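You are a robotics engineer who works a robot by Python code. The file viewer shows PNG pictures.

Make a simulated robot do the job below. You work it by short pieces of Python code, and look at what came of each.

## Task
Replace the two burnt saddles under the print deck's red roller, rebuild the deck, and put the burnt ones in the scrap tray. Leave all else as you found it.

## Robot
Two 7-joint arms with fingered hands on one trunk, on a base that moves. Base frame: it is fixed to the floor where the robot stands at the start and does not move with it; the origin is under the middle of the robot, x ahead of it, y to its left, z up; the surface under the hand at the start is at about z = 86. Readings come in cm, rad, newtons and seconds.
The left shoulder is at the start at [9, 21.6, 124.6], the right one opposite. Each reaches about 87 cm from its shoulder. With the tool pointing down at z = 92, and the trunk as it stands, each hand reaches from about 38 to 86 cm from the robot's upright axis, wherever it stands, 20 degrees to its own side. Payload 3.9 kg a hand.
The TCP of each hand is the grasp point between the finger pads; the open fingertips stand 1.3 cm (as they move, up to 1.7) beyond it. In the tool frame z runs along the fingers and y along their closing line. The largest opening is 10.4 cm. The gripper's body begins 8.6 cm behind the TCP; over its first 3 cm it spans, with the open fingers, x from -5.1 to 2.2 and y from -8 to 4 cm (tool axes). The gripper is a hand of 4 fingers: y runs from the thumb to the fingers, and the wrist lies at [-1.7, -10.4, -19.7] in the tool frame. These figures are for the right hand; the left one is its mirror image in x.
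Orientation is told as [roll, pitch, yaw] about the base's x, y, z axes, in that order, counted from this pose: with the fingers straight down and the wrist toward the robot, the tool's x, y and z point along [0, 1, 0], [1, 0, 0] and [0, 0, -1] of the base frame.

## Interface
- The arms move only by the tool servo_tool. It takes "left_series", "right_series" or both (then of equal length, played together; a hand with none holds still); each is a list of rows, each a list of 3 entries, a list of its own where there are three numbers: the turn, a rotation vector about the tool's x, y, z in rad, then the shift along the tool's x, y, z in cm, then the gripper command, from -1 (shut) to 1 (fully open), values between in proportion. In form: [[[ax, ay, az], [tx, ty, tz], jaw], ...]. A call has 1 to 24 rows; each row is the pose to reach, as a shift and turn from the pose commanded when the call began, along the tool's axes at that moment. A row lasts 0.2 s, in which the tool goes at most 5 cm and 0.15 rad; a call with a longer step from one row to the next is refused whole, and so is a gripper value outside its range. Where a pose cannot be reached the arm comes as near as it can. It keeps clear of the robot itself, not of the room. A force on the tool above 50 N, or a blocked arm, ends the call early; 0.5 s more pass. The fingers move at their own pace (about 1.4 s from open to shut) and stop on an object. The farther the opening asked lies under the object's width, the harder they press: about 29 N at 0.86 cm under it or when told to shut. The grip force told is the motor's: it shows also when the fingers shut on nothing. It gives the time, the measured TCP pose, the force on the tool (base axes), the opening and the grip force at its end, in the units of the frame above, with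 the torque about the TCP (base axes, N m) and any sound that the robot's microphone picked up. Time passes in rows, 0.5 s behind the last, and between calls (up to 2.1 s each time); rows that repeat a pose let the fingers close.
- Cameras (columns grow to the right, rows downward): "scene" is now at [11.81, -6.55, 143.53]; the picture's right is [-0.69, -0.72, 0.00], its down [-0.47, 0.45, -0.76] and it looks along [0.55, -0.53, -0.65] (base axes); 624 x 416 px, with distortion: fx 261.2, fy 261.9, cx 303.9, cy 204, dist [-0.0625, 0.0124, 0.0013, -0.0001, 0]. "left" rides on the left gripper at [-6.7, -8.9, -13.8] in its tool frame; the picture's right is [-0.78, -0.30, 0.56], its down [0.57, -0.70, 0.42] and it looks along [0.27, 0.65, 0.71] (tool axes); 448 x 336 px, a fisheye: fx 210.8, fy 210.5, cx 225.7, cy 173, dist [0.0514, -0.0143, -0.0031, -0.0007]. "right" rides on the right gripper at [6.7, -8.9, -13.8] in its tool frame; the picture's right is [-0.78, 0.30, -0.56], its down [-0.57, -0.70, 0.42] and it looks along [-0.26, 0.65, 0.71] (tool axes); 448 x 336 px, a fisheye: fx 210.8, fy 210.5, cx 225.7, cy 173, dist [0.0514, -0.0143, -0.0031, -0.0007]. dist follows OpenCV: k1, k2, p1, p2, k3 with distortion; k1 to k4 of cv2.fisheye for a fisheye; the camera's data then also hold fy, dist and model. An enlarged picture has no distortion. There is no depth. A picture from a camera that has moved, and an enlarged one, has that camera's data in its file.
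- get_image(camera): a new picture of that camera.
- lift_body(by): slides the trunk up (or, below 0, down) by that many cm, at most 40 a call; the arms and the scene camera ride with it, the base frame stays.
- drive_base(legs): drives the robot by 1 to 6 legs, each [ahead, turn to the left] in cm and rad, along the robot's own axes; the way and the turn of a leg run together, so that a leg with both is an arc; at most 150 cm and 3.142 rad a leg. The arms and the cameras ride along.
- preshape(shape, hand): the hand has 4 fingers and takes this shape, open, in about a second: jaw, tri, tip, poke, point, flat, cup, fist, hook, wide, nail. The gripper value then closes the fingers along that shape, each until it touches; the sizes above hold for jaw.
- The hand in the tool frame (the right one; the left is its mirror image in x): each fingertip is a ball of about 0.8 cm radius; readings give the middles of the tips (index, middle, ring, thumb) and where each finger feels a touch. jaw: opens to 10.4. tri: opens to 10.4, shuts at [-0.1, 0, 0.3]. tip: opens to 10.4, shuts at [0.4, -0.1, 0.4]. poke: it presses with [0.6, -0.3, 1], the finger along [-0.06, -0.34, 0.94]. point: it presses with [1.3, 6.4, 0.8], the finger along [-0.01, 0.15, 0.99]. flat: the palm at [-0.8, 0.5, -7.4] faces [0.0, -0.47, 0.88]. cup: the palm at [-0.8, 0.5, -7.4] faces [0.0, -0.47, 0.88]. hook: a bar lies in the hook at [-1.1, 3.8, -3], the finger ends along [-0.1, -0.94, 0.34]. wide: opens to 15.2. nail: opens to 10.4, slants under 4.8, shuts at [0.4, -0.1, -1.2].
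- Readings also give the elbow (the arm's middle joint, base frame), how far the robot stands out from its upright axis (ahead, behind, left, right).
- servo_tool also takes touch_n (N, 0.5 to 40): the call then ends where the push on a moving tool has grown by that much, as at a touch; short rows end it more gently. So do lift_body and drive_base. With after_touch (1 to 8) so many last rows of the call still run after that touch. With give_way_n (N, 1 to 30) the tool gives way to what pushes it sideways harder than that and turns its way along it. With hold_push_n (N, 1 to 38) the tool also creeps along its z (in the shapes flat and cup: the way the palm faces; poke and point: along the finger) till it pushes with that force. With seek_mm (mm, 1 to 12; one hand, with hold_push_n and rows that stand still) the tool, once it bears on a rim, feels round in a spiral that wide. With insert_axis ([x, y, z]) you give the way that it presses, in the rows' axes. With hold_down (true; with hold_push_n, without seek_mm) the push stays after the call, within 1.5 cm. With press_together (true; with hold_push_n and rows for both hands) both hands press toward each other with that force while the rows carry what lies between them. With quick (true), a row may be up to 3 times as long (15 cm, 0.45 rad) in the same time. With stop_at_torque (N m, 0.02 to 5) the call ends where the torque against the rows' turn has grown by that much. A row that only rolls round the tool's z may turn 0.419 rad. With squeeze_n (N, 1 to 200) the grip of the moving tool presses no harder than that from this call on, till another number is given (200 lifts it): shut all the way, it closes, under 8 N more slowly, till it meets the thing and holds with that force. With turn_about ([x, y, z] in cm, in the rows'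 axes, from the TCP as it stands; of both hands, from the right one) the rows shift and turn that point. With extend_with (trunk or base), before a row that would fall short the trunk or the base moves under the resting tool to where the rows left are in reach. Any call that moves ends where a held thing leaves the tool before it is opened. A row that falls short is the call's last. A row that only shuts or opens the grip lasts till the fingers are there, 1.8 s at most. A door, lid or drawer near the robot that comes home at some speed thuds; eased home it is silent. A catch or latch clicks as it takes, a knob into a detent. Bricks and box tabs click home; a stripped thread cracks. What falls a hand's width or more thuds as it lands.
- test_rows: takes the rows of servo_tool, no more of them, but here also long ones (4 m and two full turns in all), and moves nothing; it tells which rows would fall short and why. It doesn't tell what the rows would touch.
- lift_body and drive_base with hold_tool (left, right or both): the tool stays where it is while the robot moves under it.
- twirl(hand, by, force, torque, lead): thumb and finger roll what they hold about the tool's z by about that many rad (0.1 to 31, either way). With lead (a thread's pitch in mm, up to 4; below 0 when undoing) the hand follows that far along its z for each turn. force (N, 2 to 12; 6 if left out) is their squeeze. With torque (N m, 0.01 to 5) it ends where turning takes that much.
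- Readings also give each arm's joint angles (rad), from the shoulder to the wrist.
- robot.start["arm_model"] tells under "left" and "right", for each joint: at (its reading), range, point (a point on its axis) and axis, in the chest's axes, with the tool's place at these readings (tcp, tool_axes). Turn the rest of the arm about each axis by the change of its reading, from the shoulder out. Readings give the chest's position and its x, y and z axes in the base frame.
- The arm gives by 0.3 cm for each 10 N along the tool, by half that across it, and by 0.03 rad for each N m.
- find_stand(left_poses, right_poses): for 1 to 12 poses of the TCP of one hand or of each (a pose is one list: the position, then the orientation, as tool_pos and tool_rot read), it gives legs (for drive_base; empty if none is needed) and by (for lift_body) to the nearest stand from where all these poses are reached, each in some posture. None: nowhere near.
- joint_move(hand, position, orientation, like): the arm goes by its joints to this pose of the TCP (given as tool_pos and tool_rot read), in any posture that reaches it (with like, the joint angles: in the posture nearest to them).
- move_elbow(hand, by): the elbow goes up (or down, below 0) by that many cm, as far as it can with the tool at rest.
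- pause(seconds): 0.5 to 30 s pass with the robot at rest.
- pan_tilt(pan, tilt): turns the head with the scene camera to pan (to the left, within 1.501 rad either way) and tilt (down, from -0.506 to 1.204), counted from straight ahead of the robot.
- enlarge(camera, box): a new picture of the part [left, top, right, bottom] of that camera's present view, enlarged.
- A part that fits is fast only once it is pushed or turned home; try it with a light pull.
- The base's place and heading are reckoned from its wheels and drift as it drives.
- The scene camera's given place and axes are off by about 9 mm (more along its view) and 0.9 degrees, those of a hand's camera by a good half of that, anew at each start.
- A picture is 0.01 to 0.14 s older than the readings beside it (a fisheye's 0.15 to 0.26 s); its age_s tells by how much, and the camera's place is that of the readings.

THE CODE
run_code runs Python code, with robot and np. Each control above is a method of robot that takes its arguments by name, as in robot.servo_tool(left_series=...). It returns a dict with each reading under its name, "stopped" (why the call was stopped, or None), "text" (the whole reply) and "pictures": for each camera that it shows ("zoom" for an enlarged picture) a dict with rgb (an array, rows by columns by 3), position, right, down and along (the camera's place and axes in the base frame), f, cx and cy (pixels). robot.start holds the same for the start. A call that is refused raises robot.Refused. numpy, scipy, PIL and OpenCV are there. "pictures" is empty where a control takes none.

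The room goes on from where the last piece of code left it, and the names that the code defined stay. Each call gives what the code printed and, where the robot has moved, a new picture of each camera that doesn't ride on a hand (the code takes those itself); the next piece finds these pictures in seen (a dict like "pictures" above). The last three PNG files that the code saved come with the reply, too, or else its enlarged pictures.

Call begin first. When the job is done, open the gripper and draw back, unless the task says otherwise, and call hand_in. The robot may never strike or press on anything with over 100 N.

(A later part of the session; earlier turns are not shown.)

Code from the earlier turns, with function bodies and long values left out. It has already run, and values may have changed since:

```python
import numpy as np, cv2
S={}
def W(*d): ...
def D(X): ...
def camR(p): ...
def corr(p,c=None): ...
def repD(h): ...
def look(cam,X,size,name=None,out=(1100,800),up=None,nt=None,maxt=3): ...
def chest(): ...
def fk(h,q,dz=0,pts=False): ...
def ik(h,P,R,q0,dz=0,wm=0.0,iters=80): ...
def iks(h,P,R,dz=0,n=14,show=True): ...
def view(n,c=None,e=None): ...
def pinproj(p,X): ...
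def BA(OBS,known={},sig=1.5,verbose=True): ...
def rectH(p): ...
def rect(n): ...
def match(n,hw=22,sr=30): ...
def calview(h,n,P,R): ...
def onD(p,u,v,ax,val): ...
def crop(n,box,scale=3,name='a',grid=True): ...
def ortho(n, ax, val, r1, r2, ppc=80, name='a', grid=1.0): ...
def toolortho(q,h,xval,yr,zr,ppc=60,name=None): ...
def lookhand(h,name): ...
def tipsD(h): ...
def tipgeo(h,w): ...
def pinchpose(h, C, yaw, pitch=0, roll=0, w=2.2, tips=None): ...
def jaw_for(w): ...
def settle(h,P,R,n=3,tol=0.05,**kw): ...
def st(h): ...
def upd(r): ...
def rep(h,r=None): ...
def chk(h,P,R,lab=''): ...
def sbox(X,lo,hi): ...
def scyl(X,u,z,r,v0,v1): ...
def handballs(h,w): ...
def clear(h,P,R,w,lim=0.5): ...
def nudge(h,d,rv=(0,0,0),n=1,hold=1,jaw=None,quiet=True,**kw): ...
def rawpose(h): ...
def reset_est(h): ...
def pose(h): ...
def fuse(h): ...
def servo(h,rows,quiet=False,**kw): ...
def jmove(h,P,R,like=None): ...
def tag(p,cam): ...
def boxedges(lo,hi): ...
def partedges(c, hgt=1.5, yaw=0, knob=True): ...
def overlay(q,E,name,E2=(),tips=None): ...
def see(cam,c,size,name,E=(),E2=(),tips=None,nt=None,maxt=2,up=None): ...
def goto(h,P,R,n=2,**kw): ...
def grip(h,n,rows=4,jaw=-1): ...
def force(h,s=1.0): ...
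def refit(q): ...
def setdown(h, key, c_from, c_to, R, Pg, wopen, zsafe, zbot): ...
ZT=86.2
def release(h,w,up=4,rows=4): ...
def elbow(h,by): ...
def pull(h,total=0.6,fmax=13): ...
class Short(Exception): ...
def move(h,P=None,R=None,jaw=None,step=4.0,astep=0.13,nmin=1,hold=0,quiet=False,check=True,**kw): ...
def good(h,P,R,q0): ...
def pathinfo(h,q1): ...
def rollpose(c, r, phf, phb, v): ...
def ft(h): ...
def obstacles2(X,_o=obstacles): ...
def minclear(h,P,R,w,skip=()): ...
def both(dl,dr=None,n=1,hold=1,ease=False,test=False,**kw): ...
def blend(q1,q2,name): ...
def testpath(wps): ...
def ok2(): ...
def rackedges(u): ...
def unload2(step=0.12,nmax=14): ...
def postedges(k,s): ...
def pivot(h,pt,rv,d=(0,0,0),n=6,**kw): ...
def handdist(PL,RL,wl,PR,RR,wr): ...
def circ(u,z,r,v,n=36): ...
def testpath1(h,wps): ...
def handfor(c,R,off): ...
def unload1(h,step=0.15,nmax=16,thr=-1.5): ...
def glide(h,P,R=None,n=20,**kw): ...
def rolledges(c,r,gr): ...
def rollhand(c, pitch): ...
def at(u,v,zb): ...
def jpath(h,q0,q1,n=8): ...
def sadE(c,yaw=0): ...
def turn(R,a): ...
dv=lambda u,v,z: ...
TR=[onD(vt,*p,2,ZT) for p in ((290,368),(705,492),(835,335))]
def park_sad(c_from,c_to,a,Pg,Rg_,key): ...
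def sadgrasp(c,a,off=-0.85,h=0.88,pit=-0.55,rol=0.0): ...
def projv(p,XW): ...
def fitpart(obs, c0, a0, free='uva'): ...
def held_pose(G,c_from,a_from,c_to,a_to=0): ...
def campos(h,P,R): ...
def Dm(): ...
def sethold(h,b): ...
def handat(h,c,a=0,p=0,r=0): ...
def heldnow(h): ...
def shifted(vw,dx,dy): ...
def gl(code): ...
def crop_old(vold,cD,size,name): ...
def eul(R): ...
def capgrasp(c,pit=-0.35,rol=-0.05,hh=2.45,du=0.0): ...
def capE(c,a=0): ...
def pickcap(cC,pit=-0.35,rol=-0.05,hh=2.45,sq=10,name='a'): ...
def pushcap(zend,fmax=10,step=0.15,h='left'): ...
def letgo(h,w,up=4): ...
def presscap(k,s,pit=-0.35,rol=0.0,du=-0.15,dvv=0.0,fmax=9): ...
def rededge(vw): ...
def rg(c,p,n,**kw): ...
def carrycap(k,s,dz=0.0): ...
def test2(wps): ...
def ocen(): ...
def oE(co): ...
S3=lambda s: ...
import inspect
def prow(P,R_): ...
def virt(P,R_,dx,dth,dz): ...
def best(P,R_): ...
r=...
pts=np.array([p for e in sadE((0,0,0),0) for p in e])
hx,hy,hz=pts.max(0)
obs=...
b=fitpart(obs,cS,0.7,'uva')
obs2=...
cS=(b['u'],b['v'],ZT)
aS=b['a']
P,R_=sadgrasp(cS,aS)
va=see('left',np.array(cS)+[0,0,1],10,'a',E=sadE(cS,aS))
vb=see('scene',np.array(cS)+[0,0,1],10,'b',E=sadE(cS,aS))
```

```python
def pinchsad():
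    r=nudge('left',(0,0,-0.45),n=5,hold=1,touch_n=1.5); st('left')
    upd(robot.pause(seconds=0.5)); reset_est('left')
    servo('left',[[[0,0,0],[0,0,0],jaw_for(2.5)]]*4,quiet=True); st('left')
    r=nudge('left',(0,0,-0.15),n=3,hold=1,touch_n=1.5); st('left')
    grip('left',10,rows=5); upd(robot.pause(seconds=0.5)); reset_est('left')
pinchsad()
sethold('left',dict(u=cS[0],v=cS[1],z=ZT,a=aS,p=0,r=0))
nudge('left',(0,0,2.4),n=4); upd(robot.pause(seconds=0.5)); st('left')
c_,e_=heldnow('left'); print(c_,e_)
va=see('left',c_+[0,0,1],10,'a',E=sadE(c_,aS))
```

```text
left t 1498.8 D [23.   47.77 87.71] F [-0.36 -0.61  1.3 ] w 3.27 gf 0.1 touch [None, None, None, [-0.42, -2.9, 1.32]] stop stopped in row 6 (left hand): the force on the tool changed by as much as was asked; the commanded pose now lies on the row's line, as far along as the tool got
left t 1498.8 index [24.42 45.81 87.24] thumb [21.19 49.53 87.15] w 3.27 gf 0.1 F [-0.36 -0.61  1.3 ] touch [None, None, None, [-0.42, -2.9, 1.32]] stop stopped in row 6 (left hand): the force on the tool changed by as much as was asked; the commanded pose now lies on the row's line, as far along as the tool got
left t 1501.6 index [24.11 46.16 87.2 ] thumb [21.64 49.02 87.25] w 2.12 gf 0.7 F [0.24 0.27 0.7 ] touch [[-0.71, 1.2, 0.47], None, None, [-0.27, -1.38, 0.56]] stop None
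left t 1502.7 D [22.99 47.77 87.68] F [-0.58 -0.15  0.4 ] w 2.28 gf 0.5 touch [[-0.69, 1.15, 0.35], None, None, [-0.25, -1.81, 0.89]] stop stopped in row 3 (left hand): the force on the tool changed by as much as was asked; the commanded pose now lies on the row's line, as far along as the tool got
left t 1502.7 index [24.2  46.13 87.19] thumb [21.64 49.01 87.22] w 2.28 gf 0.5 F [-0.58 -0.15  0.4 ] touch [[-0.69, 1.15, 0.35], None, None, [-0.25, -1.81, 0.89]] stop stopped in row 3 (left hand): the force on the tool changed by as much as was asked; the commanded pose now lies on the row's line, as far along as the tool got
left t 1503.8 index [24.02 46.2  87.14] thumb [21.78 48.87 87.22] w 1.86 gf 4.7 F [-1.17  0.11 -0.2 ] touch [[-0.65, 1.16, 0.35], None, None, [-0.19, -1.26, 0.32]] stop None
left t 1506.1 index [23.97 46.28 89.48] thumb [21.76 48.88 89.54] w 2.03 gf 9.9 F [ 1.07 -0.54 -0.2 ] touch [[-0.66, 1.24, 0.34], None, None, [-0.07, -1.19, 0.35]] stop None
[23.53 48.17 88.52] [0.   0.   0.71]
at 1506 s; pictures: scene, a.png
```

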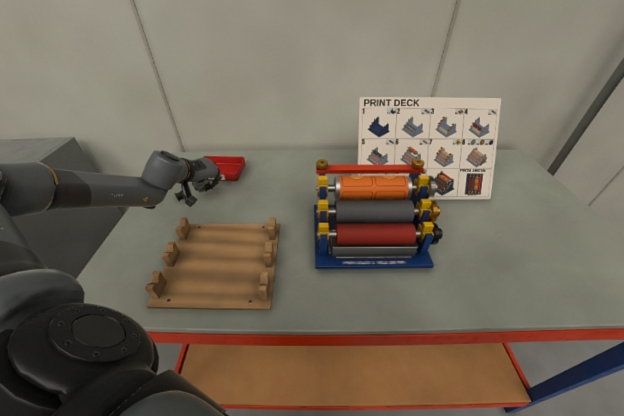

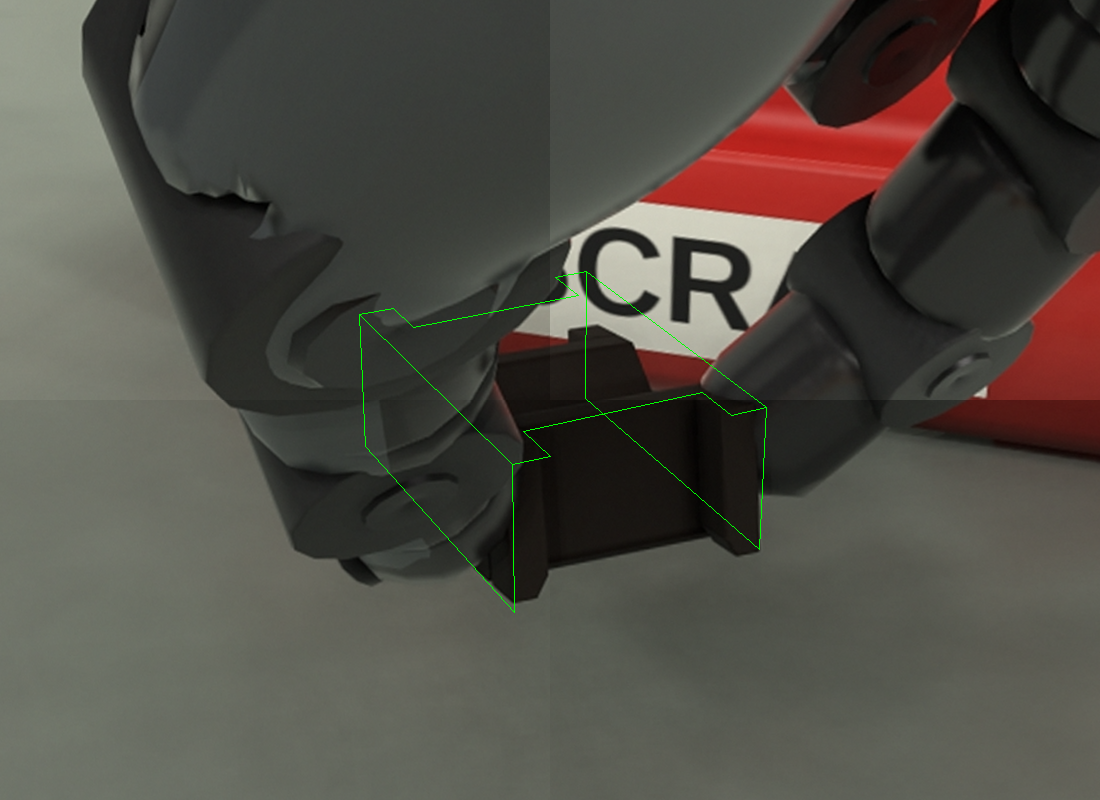

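```python
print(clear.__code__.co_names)
P,R_=handat('left',(23.5,48,93),a=aS); move('left',P,R_,step=2,quiet=True)
P,R_=handat('left',(36.3,46,93),a=aS); move('left',P,R_,step=2,quiet=True); upd(robot.pause(seconds=0.5)); st('left'); print(S['left_joint angles'],D(np.array(S['left_elbow'])))
T4=TR+[TR[0]+TR[2]-TR[1]]
TE=[(T4[i],T4[(i+1)%4]) for i in range(4)]+[(T4[i]+[0,0,3.3],T4[(i+1)%4]+[0,0,3.3]) for i in range(4)]
va=see('left',(36,47,88),24,'a',E=sadE((36.3,46,ZT+0.3),aS),E2=TE)
vb=see('scene',(36,47,89),24,'b',E=sadE((36.3,46,ZT+0.3),aS),E2=TE)
```

```text
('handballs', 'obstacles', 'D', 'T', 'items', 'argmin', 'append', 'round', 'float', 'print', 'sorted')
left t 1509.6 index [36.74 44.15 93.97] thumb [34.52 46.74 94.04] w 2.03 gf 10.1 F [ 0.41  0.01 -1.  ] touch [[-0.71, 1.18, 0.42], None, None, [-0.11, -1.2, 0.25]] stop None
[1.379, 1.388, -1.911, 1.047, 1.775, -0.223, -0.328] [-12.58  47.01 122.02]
at 1510 s; pictures: scene, a.png, b.png
```

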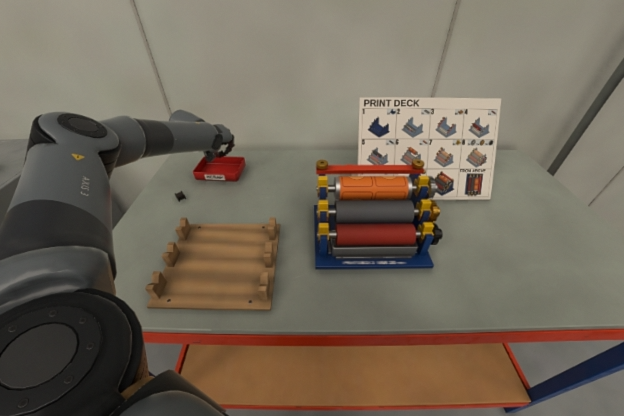

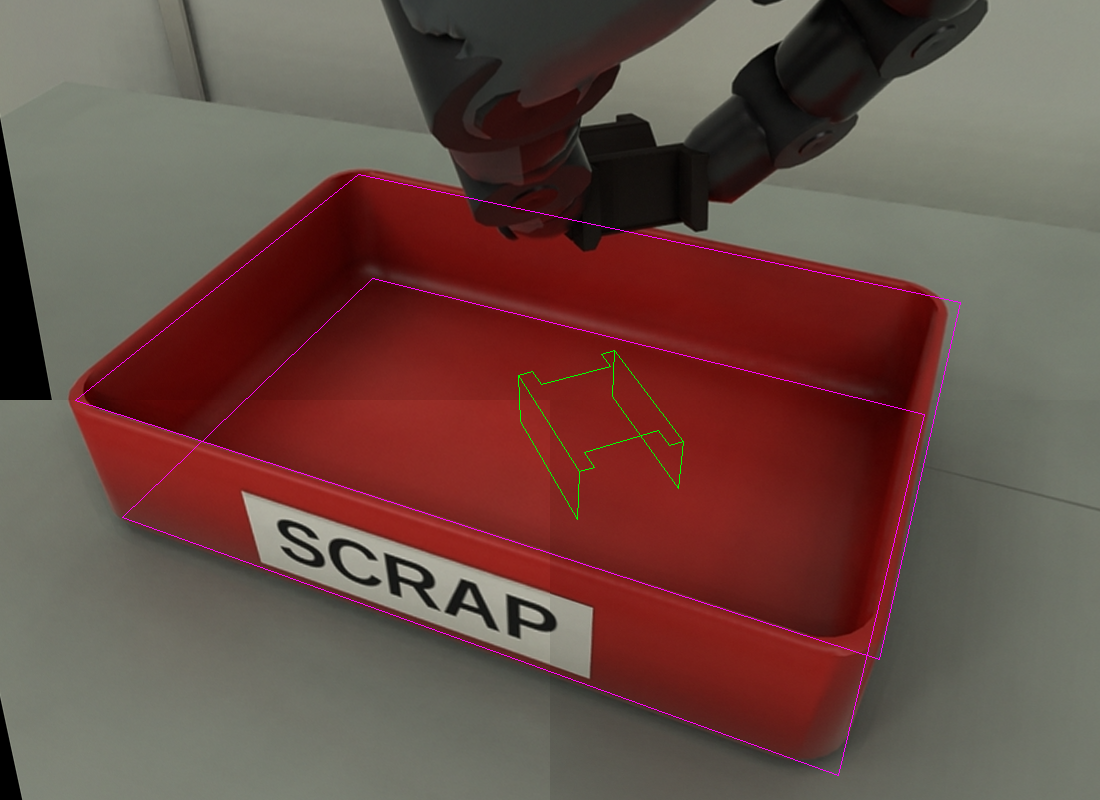

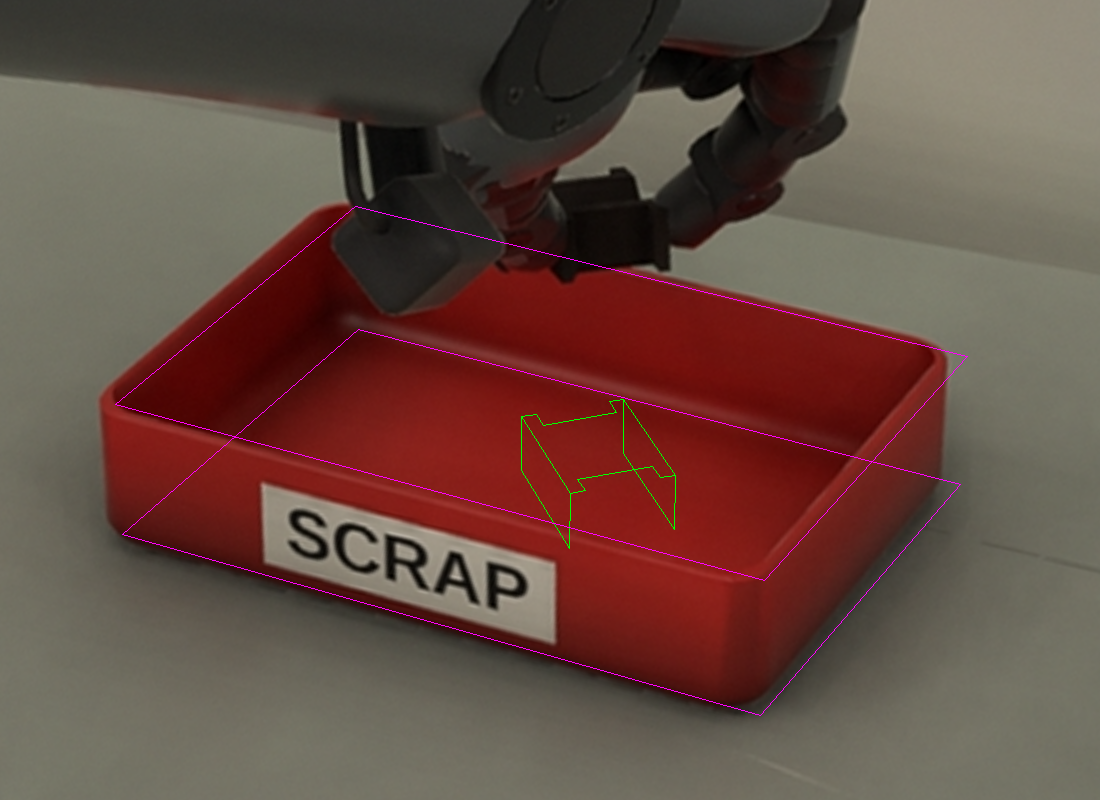

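```python
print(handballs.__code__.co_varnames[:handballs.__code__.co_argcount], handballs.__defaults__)
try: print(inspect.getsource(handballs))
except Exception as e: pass
hb=handballs('left',3.0) if handballs.__code__.co_argcount<=3 else None
print(type(hb), hb if hb is None else (len(hb), hb[0] if len(hb)>3 else [np.shape(x) for x in hb]))
```

```text
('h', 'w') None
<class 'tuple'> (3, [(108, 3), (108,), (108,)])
at 1510 s; pictures: none, as the robot has not moved
```

```python
def trayclear(c,a,w=3.0,p=0,r=0):
    P,R_=handat('left',c,a=a,p=p,r=r); C,rad,nm=handballs('left',w)
    X=np.array([D(P+R_@x) for x in C])
    T=[t+np.array([-0.15,0.25,0]) for t in T4]; pts=[]
    for i in range(4):
        for s in np.linspace(0,1,50):
            for z in (1,2,2.7,3.3): pts.append(T[i]*(1-s)+T[(i+1)%4]*s+[0,0,z])
    pts=np.array(pts); d=np.linalg.norm(X[:,None]-pts[None],axis=2).min(1)-rad-0.3
    k=d.argmin(); return round(float(d[k]),2),str(nm[k])
for a in (0.7,0.35,0.0):
    for c in [(36.3,46),(37,45.5),(37.3,45),(37.5,44.5),(37.5,50),(38,50.5),(37.8,49.5)]:
        print(a,c,trayclear((c[0],c[1],ZT+0.3),a), best(*handat('left',(c[0],c[1],ZT+0.3),a=a)))
```

```text
0.7 (36.3, 46) (-0.02, 'thumb') (0.87, 0.91)
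0.7 (37, 45.5) (0.54, 'thumb') (0.81, 0.84)
0.7 (37.3, 45) (0.37, 'index') (0.78, 0.82)
0.7 (37.5, 44.5) (-0.03, 'index') (0.77, 0.81)
0.7 (37.5, 50) (0.63, 'thumb') (0.49, 0.53)
0.7 (38, 50.5) (0.99, 'thumb') (0.32, 0.36)
0.7 (37.8, 49.5) (0.9, 'thumb') (0.47, 0.5)
0.35 (36.3, 46) (0.33, 'thumb') (0.32, 0.36)
0.35 (37, 45.5) (0.71, 'index') None
0.35 (37.3, 45) (0.31, 'index') None
0.35 (37.5, 44.5) (-0.09, 'index') None
0.35 (37.5, 50) (0.96, 'thumb') None
0.35 (38, 50.5) (1.04, 'thumb') None
0.35 (37.8, 49.5) (1.22, 'thumb') None
0.0 (36.3, 46) (1.08, 'thumb') None
0.0 (37, 45.5) (1.14, 'index') None
0.0 (37.3, 45) (0.71, 'index') None
0.0 (37.5, 44.5) (0.27, 'index') None
0.0 (37.5, 50) (0.35, 'thumb') None
0.0 (38, 50.5) (-0.16, 'thumb') None
0.0 (37.8, 49.5) (0.8, 'thumb') None
at 1510 s; pictures: none, as the robot has not moved
```

```python
P,R_=handat('left',(37.2,45.2,91),a=0.7); goto('left',P,R_)
P,R_=handat('left',(37.2,45.2,ZT+1.3),a=0.7); glide('left',P,R_,n=12,touch_n=2); 
r=nudge('left',(0,0,-1.2),n=10,touch_n=1.8); upd(robot.pause(seconds=0.5)); reset_est('left'); st('left'); print(heldnow('left'))
va=see('left',(37,45.5,88),16,'a',E=sadE((37.2,45.2,ZT+0.3),aS),E2=TE)
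```

```text
[36.65 44.76 88.97] [ 0.9  -0.28 -1.2 ] [ 0.02  0.04 -0.03] 1.95 10.6 
left t 1515.9 D [36.62 44.86 88.07] F [-0.46 -0.22  0.9 ] w 1.92 gf 10.2 touch [[-0.73, 1.11, 0.43], None, None, [-0.29, -1.27, 0.36]] stop stopped in row 11 (left hand): the force on the tool changed by as much as was asked; the commanded pose now lies on the row's line, as far along as the tool got
left t 1516.4 index [37.59 43.37 87.55] thumb [35.42 46.04 87.5 ] w 1.92 gf 10.0 F [0.02 0.32 1.3 ] touch [[-0.73, 1.13, 0.37], None, None, [-0.22, -1.3, 0.42]] stop None
(array([37.17, 45.26, 86.59]), array([0.  , 0.  , 0.69]))
at 1516 s; pictures: scene, a.png
```

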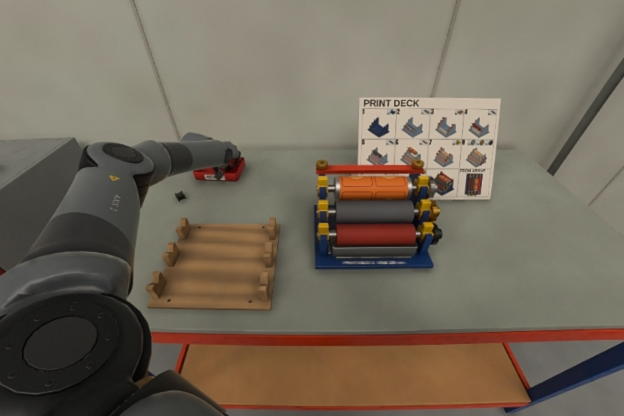

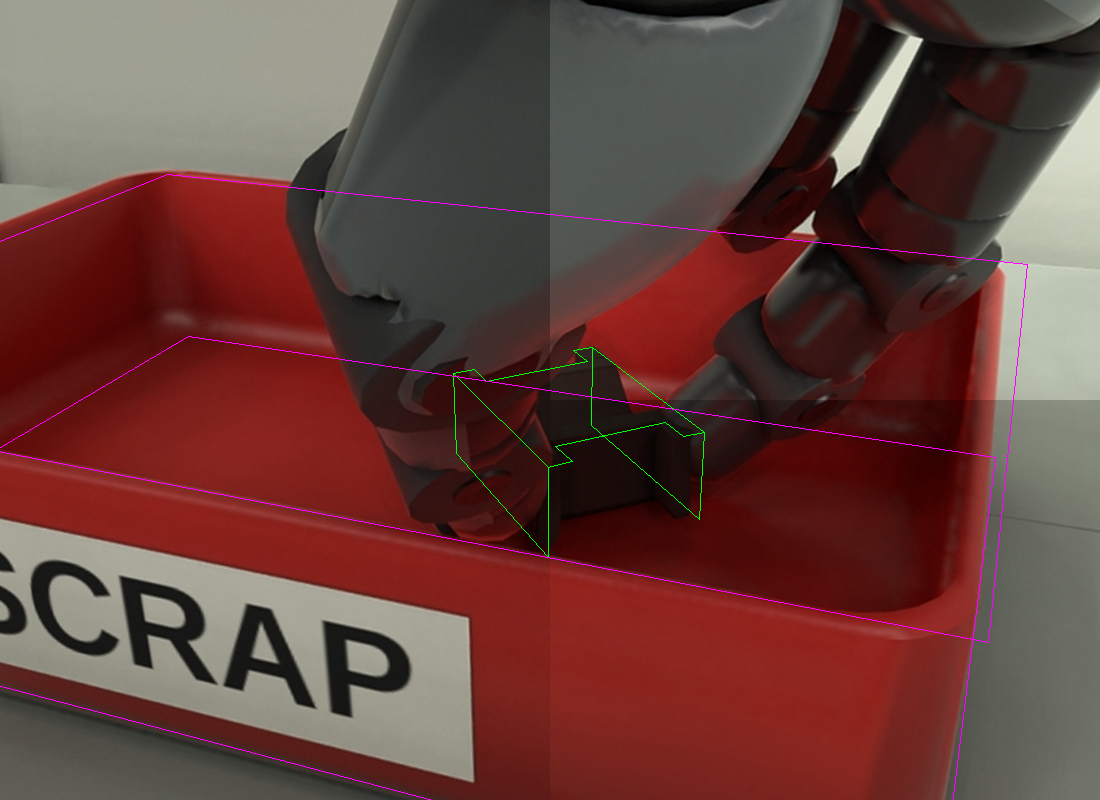

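```python
nudge('left',(0,0,0.15),n=1,hold=0)
letgo('left',3.0,6)
vt=see('left',(36,47,88),24,'c',E2=TE)
cS=(21.55,57.05,ZT); P,R_=sadgrasp(cS,0.7)
move('left',P+np.array([0,0,7]),R_,jaw=jaw_for(3.4),step=3,quiet=True)
move('left',P+np.array([0,0,4]),R_,step=3,quiet=True); upd(robot.pause(seconds=0.5)); st('left'); print(S['left_joint angles'],D(np.array(S['left_elbow'])))
va=see('left',np.array(cS)+[0,0,1],10,'a',E=sadE(cS,0.7))
```

```text
left t 1518.5 index [37.88 43.03 87.62] thumb [34.96 46.44 87.57] w 2.9 gf 0.1 F [ 0.3  -0.34 -0.4 ] touch None stop None
Traceback (most recent call last):
  File "code234", line 6, in <module>
    move('left',P+np.array([0,0,4]),R_,step=3,quiet=True); upd(robot.pause(seconds=0.5)); st('left'); print(S['left_joint angles'],D(np.array(S['left_elbow'])))
    ~~~~^^^^^^^^^^^^^^^^^^^^^^^^^^^^^^^^^^^^^^^^^^^^^^^^^
Short: left hand would fall short: row 1 (row 1: the arm can't take that pose from this posture; short by 2.5 cm and 0.0 rad; another posture of the arm reaches the last pose; with extend_with the robot looks for a place from which the rows are in reach)
left fingertips at the last pose, as now bent (base frame): [[76.0, -5.9, 91.1], [73.4, -3.7, 96.0], [74.0, -2.5, 97.6], [73.8, -1.5, 91.0]][1.264, 1.986, -1.937, 1.646, 1.131, -0.035, 0.122]
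at 1523 s; pictures: scene, c.png
```

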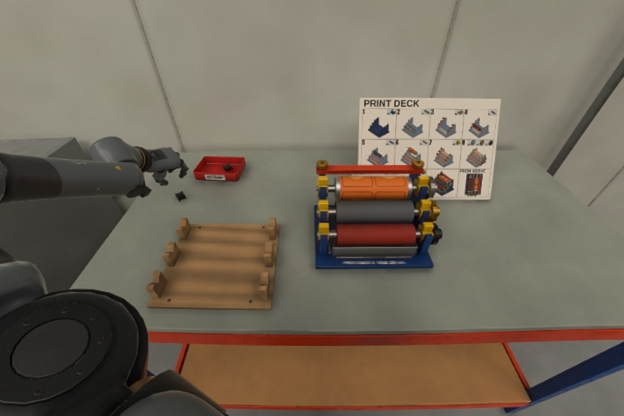

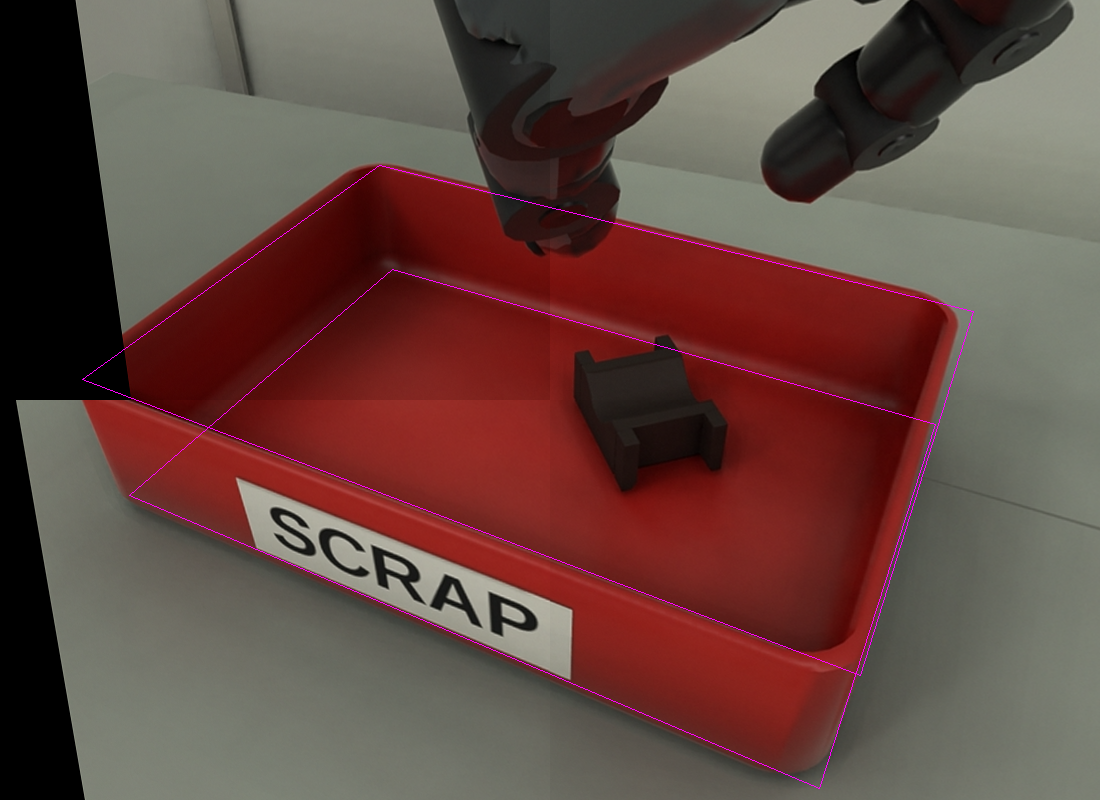

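```python
print(D(np.array(S['left_elbow'])))
r=robot.move_elbow(hand='left',by=-12); upd(r); print(r['stopped'],S['left_joint angles'],D(np.array(S['left_elbow']))); upd(robot.pause(seconds=0.5)); reset_est('left'); st('left')
move('left',P+np.array([0,0,4]),R_,step=1.5,quiet=True); upd(robot.pause(seconds=0.5)); st('left'); print(S['left_joint angles'],D(np.array(S['left_elbow'])))
va=see('left',np.array(cS)+[0,0,1],10,'a',E=sadE(cS,0.7))
```

```text
[-25.76  57.32 126.39]
None [1.422, 1.995, -2.058, 1.655, 1.262, -0.075, -0.024] [-25.76  57.61 125.9 ]
left t 1524.3 index [22.6  54.67 94.04] thumb [19.39 58.41 94.03] w 3.26 gf 0.0 F [ 0.9  -0.28  0.1 ] touch None stop None
  (est reset left [ 0.02 -0.1   1.93] [-1.22  3.56 -2.02] )
Traceback (most recent call last):
  File "code235", line 3, in <module>
    move('left',P+np.array([0,0,4]),R_,step=1.5,quiet=True); upd(robot.pause(seconds=0.5)); st('left'); print(S['left_joint angles'],D(np.array(S['left_elbow'])))
    ~~~~^^^^^^^^^^^^^^^^^^^^^^^^^^^^^^^^^^^^^^^^^^^^^^^^^^^
Short: off target .63], [-2.96, -0.67, -5.49], [0.04, -1.95, 0.32]]
right_joint angles: [0.164, 1.55, -0.003, 2.023, 1.283, -1.047, 0.496]
right_elbow: [-34.28, -68.87, 116.49]
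left joints allow a turn about the tool's z of: [0.0, 0.0]
trunk travel left (down, up): [-62.2, 31.8]
robot x, y, heading: [-9.4, -22.9, -0.726]
stands out: [61.6, 24.4, 72.5, 57.6]
chest position: [-9.16, -22.91, 116.52]
chest axes: [[0.7483, -0.6634, -0.0002], [0.6634, 0.7483, -0.0001], [0.0002, 0.0, 1.0]]
head pan, tilt: [0.497, 0.702]
at 1525 s; pictures: scene
```

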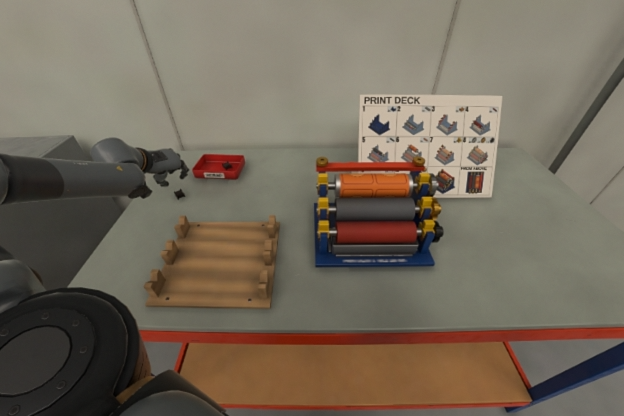

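```python
upd(robot.pause(seconds=0.5)); reset_est('left'); st('left'); print(S['left_joint angles'],D(np.array(S['left_elbow'])),D(pose('left')[0]),eul(pose('left')[1]))
print([j['range'] for j in robot.start['arm_model']['left']['joints']] if 'joints' in robot.start['arm_model']['left'] else robot.start['arm_model']['left'])
print('hover'); q1=iks('left',P+np.array([0,0,10]),R_)
print('grasp'); q2=iks('left',P,R_)
print('tray'); q3=iks('left',*sadgrasp((37.8,50.5,ZT+.3),0.7))
```

```text
left t 1525.6 index [22.49 54.53 93.  ] thumb [19.28 58.28 92.99] w 3.26 gf 0.1 F [-0.22  0.46 -0.1 ] touch None stop None
[1.442, 1.981, -2.114, 1.637, 1.14, -0.04, 0.099] [-25.72  57.37 125.48] [21.   56.58 93.49] [-0.6  -0.42  0.36]
{'at': [1.78844, 0.7381, -1.05627, 1.30114, -1.87152, 1.58074, -2.22564], 'range': [[-1.15192, 2.96706], [-0.40143, 2.56563], [-2.56563, 2.56563], [0.03491, 2.51327], [-2.86234, 2.86234], [-2.00713, 2.00713], [-3.00197, 3.00197]], 'point': [[6.98, 15.37, 0.01], [8.98, 21.58, 2.39], [16.66, 24.6, 5.1], [35.31, 28.9, 12.32], [42.89, 21.97, 17.06], [50.13, -0.15, 22.81], [53.44, -0.15, 18.42]], 'axis': [[0.0001, -0.9554, -0.2954], [-0.216, -0.2884, 0.9328], [-0.8842, -0.3475, -0.3122], [0.3919, -0.188, -0.9006], [-0.4805, 0.7929, -0.3747], [0.6333, 0.6093, 0.4773], [-0.6019, 0.0, 0.7986]], 'slides': [False, False, False, False, False, False, False], 'tcp': [60.57, -1.84, 3.16], 'tool_axes': [[-0.0001, 1.0, -0.0001], [1.0, 0.0001, 0.0001], [0.0001, -0.0002, -1.0]]}
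hover
   [-0.07  0.98  0.55  1.62  0.94 -1.07 -0.69] margin 0.90 elbow [-27.02  55.16 101.63]
   [-0.39  1.43  0.38  1.23 -1.41  0.65  2.12] margin 0.76 elbow [-28.37  60.18 113.55]
   [ 0.41  2.05 -1.17  1.56  0.43  0.13  0.94] margin 0.52 elbow [-26.22  56.84 127.84]
grasp
   [-0.03  0.77  0.53  1.52  0.82 -0.96 -0.85] margin 0.99 elbow [-27.89  51.39  96.7 ]
   [-0.28  1.67 -0.39  1.33 -0.1   0.11  1.22] margin 0.87 elbow [-25.88  59.14 117.98]
   [-0.29  1.38  0.05  1.17 -1.22  0.42  1.93] margin 0.86 elbow [-27.69  59.46 110.93]
tray
   [ 0.86  0.97 -0.34  0.44  1.27 -0.62 -1.07] margin 0.41 elbow [-11.26  41.78 109.91]
   [1.11 0.85 2.55 0.33 2.14 0.66 1.16] margin 0.02 elbow [-10.77  40.5  110.15]
at 1526 s; pictures: scene
```

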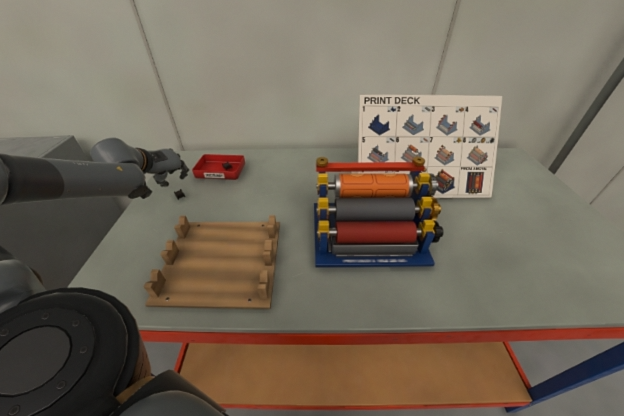

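```python
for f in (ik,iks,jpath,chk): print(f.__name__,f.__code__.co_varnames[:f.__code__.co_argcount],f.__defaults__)
r=nudge('left',(0,0,9),n=5); upd(robot.pause(seconds=0.5)); reset_est('left'); st('left'); print(S['left_joint angles'])
Ph=P+np.array([0,0,15])
for seed in ([0.6,1.3,-0.6,1.7,1.2,-0.6,-0.1],[0.8,1.3,-0.8,1.7,1.5,-0.6,-0.3],[0.3,1.2,0,1.7,1.2,-0.9,-0.4]):
    print(ik('left',Ph,R_,np.array(seed)))
```

```text
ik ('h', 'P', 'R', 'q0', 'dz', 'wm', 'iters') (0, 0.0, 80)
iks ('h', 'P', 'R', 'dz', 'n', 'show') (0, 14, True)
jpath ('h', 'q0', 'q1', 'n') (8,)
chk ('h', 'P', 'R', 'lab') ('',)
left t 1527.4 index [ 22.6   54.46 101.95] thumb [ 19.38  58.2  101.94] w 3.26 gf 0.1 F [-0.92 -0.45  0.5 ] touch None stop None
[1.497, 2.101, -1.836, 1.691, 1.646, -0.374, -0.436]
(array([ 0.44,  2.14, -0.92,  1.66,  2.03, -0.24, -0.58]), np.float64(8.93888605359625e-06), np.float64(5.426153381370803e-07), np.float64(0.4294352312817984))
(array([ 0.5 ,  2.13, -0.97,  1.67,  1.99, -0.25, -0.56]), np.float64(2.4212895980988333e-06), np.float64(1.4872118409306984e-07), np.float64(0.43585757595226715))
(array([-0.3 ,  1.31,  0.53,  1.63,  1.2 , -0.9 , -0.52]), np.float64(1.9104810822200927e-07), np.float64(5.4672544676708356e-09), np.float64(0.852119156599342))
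at 1527 s; pictures: scene
```

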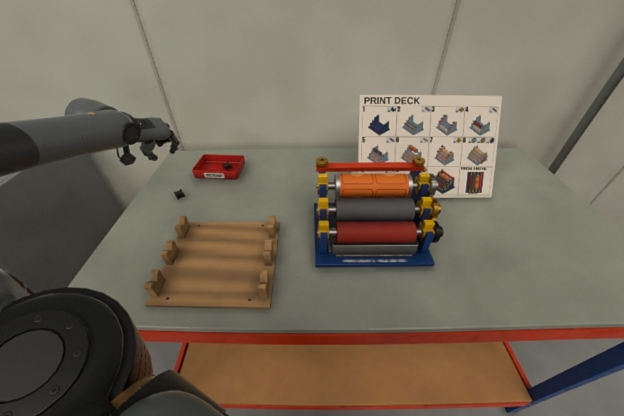

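```python
qn=np.array([-0.3,1.31,0.53,1.63,1.2,-0.9,-0.52])
jpath('left',np.array(S['left_joint angles']),qn,8)
```

```text
[ 21.   56.6 102.3] [ 0.48  0.21 -0.85]
   [ 23.8  51.3 104.6] [ 0.53  0.22 -0.82]
   [ 25.6  45.6 105.1] [ 0.56  0.21 -0.8 ]
   [ 26.3  40.7 104.6] [ 0.58  0.17 -0.8 ]
   [ 26.4  37.7 103.8] [ 0.58  0.14 -0.81]
   [ 26.1  37.4 103.1] [ 0.56  0.11 -0.82]
   [ 25.5  40.5 102.6] [ 0.54  0.1  -0.84]
   [ 24.1  47.  102.4] [ 0.52  0.13 -0.85]
   [ 21.   56.5 102.6] [ 0.48  0.2  -0.85]
at 1527 s; pictures: none, as the robot has not moved
```

```python
jmove('left',Ph,R_,like=qn.tolist()); upd(robot.pause(seconds=0.5)); reset_est('left'); st('left'); print(S['left_joint angles'],D(np.array(S['left_elbow'])))
move('left',P+np.array([0,0,4]),R_,step=2,quiet=True); upd(robot.pause(seconds=0.5)); st('left'); print(S['left_joint angles'],D(np.array(S['left_elbow'])))
va=see('left',np.array(cS)+[0,0,1],10,'a',E=sadE(cS,0.7))
```

```text
left t 1531.5 D [ 21.02  56.76 102.5 ] F [ 0.08 -0.7   0.  ] w 3.26 gf 0.1 touch None stop None
left D [ 21.02  56.76 102.5 ] joints [-0.316, 1.326, 0.529, 1.623, 1.218, -0.888, -0.513] elbow [-28.53  59.67 110.88]
left t 1532.0 index [ 22.53  54.68 102.02] thumb [ 19.31  58.42 101.99] w 3.26 gf 0.1 F [ 0.37 -0.21  0.1 ] touch None stop None
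[-0.314, 1.328, 0.527, 1.623, 1.218, -0.888, -0.513] [-28.53  59.67 110.88]
left t 1534.2 index [22.42 54.68 91.06] thumb [19.21 58.42 91.05] w 3.26 gf 0.1 F [-0.37  0.21  0.1 ] touch None stop None
[-0.29, 1.187, 0.337, 1.585, 1.08, -0.698, -0.527] [-29.27  59.15 106.38]
at 1534 s; pictures: scene, a.png
```

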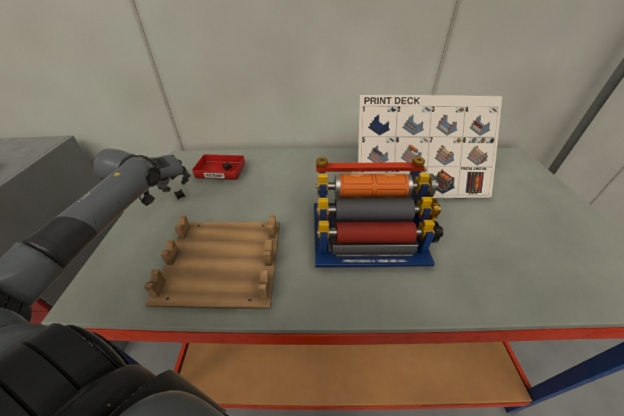

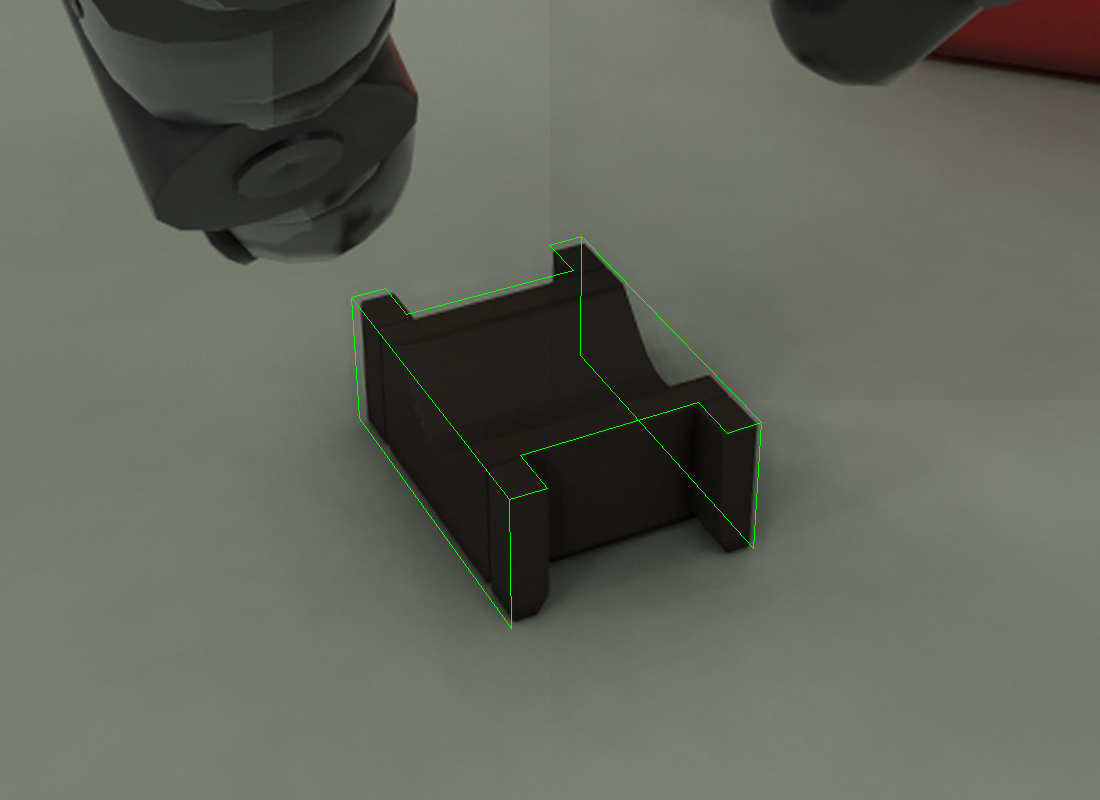

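```python
cS=(21.58,57.03,ZT); aS=0.7; P,R_=sadgrasp(cS,aS)
goto('left',P+np.array([0,0,2.5]),R_)
glide('left',P+np.array([0,0,0.35]),R_,n=8,touch_n=2); upd(robot.pause(seconds=0.5)); st('left'); print(D(np.array(S['left_elbow'])))
pinchsad()
sethold('left',dict(u=cS[0],v=cS[1],z=ZT,a=aS,p=0,r=0))
nudge('left',(0,0,2.4),n=4); upd(robot.pause(seconds=0.5)); st('left')
c_,e_=heldnow('left'); print(c_,e_)
va=see('left',c_+[0,0,1],10,'a',E=sadE(c_,aS))
for a in (0.7,0.85,1.0):
    for c in [(37.8,50.5),(38,50.8),(37.5,50.3)]:
        print(a,c,trayclear((c[0],c[1],ZT+0.3),a), best(*handat('left',(c[0],c[1],ZT+0.3),a=a)))
```

```text
[21.03 56.69 87.92] [ 0.53 -0.07  1.1 ] [ 0.    0.02 -0.06] 3.26 0.0 
left t 1538.4 index [22.52 54.65 87.43] thumb [19.3  58.39 87.41] w 3.26 gf 0.2 F [ 0.56 -0.16 -0.5 ] touch None stop None
[-29.53  58.31 105.27]
left t 1540.1 D [21.17 56.64 87.77] F [ 0.15 -0.17  1.3 ] w 3.32 gf 0.0 touch [None, None, None, [-0.47, -3.05, 1.3]] stop stopped in row 6 (left hand): the force on the tool changed by as much as was asked; the commanded pose now lies on the row's line, as far along as the tool got
left t 1540.1 index [22.66 54.59 87.28] thumb [19.34 58.42 87.14] w 3.32 gf 0.0 F [ 0.15 -0.17  1.3 ] touch [None, None, None, [-0.47, -3.05, 1.3]] stop stopped in row 6 (left hand): the force on the tool changed by as much as was asked; the commanded pose now lies on the row's line, as far along as the tool got
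left t 1542.3 index [22.24 55.05 87.36] thumb [19.81 58.   87.16] w 2.5 gf 1.0 F [-0.1   0.39  0.  ] touch [[-0.69, 1.12, 0.33], None, None, [-0.12, -1.19, 0.21]] stop None
left t 1543.8 D [21.15 56.75 87.74] F [-0.63 -0.37  1.  ] w 2.19 gf 0.5 touch [[-0.68, 1.14, 0.34], None, None, [-0.23, -1.71, 0.83]] stop stopped in row 4 (left hand): the force on the tool changed by as much as was asked; the commanded pose now lies on the row's line, as far along as the tool got
left t 1543.8 index [22.26 55.17 87.25] thumb [19.78 58.11 87.13] w 2.19 gf 0.5 F [-0.63 -0.37  1.  ] touch [[-0.68, 1.14, 0.34], None, None, [-0.23, -1.71, 0.83]] stop stopped in row 4 (left hand): the force on the tool changed by as much as was asked; the commanded pose now lies on the row's line, as far along as the tool got
left t 1545.3 index [22.2  55.27 87.18] thumb [20.   58.09 87.34] w 1.8 gf 6.9 F [-0.09 -0.44  0.8 ] touch [[-0.69, 1.13, 0.43], None, None, [-0.1, -1.19, 0.39]] stop None
left t 1547.5 index [22.18 55.25 89.5 ] thumb [20.05 57.99 89.69] w 1.75 gf 10.5 F [-0.05  0.19 -1.  ] touch [[-0.74, 1.2, 0.41], None, None, [-0.08, -1.14, 0.34]] stop None
[21.55 56.99 88.55] [ 0.  -0.   0.7]
0.7 (37.8, 50.5) (0.95, 'thumb') (0.33, 0.36)
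0.7 (38, 50.8) (0.89, 'index') None
0.7 (37.5, 50.3) (0.72, 'thumb') (0.47, 0.5)
0.85 (37.8, 50.5) (0.61, 'index') (0.57, 0.61)
0.85 (38, 50.8) (0.44, 'index') (0.46, 0.5)
0.85 (37.5, 50.3) (0.71, 'thumb') (0.64, 0.67)
1.0 (37.8, 50.5) (0.16, 'index') (0.59, 0.62)
1.0 (38, 50.8) (-0.01, 'index') (0.54, 0.58)
1.0 (37.5, 50.3) (0.45, 'index') (0.64, 0.68)
at 1548 s; pictures: scene, a.png
```

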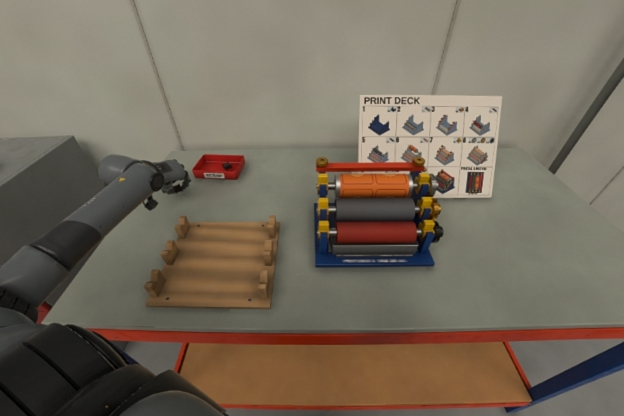

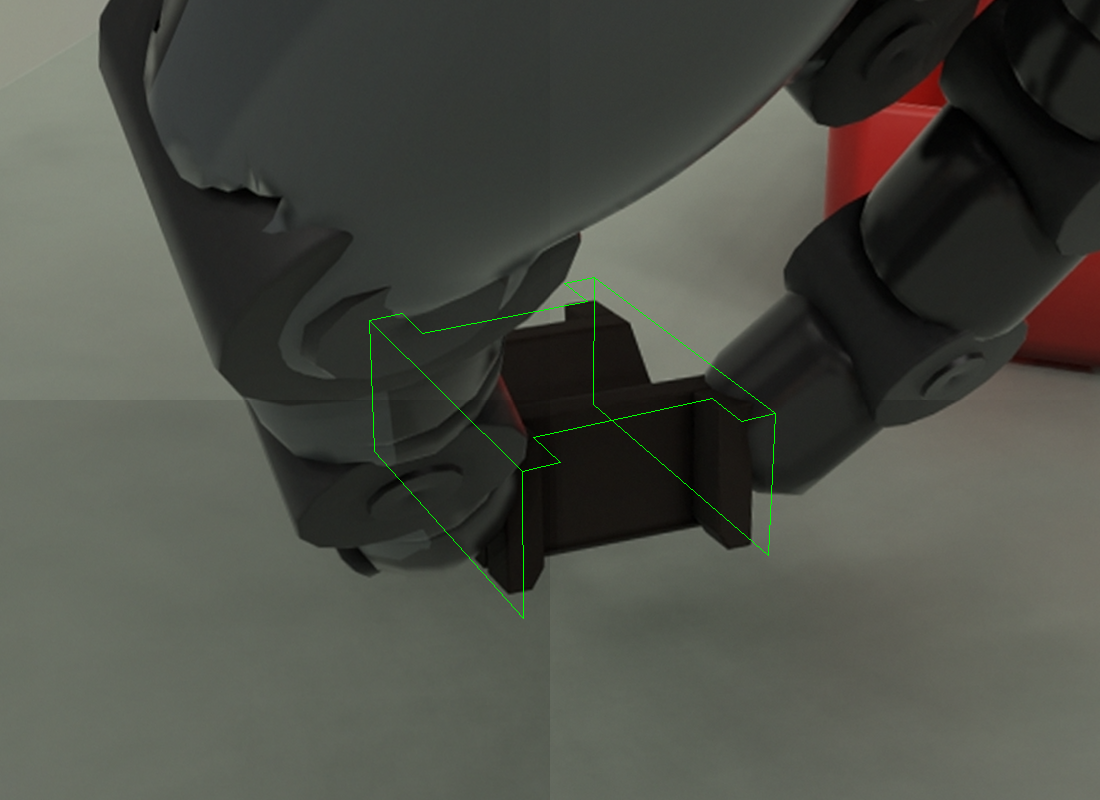

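```python
P,R_=handat('left',(21.6,57,93),a=0.7); move('left',P,R_,step=2,quiet=True)
P,R_=handat('left',(37.4,50.5,93),a=0.8); move('left',P,R_,step=2,quiet=True); upd(robot.pause(seconds=0.5)); st('left'); print(S['left_joint angles'],D(np.array(S['left_elbow'])))
P,R_=handat('left',(37.4,50.5,91),a=0.8); goto('left',P,R_)
P,R_=handat('left',(37.4,50.5,ZT+1.3),a=0.8); r=glide('left',P,R_,n=12,touch_n=2)
if not r['stopped']: r=nudge('left',(0,0,-1.1),n=10,touch_n=1.8)
upd(robot.pause(seconds=0.5)); reset_est('left'); st('left'); print(heldnow('left'),D(np.array(S['left_elbow'])))
va=see('left',(37,49,88),16,'a',E=sadE((37.4,50.5,ZT+0.3),0.8),E2=TE)
```

```text
left t 1551.4 index [38.18 48.84 93.95] thumb [35.79 51.35 94.13] w 1.75 gf 9.9 F [0.72 0.4  0.  ] touch [[-0.66, 1.25, 0.34], None, None, [-0.08, -1.16, 0.3]] stop None
[0.731, 1.058, -0.262, 0.775, 0.963, -0.733, -0.637] [-13.17  45.26 109.05]
[37.   50.22 89.  ] [ 0.07  0.12 -0.7 ] [-0.01  0.02  0.  ] 1.75 10.3 
left t 1559.0 D [37.   50.25 88.03] F [ 0.53 -0.07  0.5 ] w 1.75 gf 10.0 touch [[-0.71, 1.22, 0.32], None, None, [-0.11, -1.14, 0.28]] stop stopped in row 11 (left hand): the force on the tool changed by as much as was asked; the commanded pose now lies on the row's line, as far along as the tool got
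left t 1559.5 index [38.19 48.87 87.47] thumb [35.81 51.39 87.65] w 1.75 gf 10.1 F [ 0.6   0.88 -0.1 ] touch [[-0.69, 1.19, 0.42], None, None, [-0.06, -1.23, 0.26]] stop None
(array([37.4 , 50.55, 86.52]), array([0.  , 0.  , 0.79])) [-12.7   43.19 107.85]
at 1560 s; pictures: scene, a.png
```

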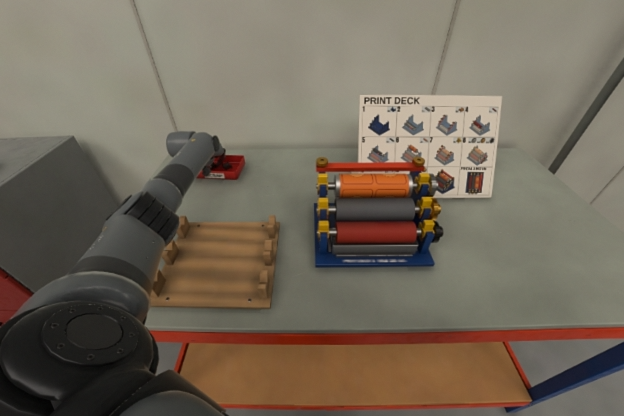

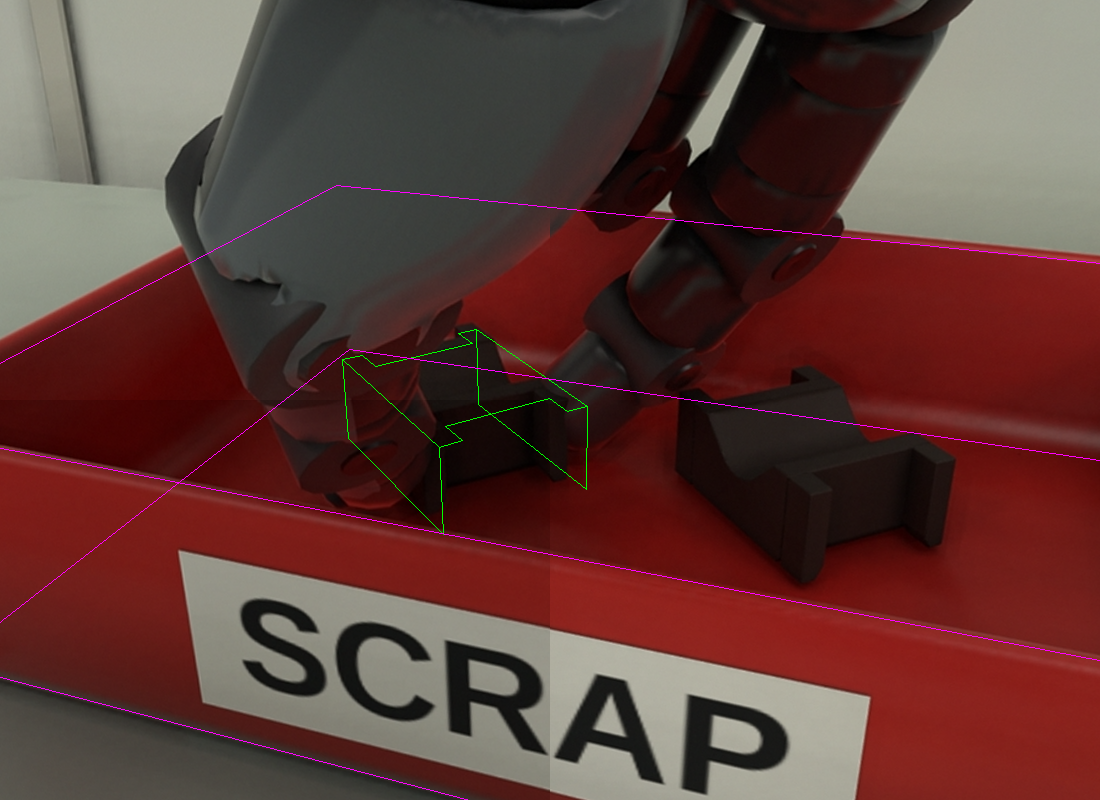

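```python
nudge('left',(0,0,0.12),n=1,hold=0)
letgo('left',3.0,7)
P,R_=pose('left'); move('left',W(28,47,103),R_,step=3,quiet=True); upd(robot.pause(seconds=0.5)); st('left')
vt=see('left',(36,47,88),24,'a')
vb=see('scene',(22,-21,101),46,'b')
vc=see('scene',(4,0,97),36,'c')
```

```text
left t 1561.6 index [38.58 48.52 87.69] thumb [35.2  51.75 87.65] w 2.82 gf 0.0 F [-0.1   0.39  0.1 ] touch None stop None
left t 1566.2 index [ 29.58  45.32 102.54] thumb [ 26.2   48.55 102.51] w 2.82 gf 0.0 F [-1.33 -0.45  0.2 ] touch None stop None
at 1566 s; pictures: scene, a.png, b.png, c.png
```

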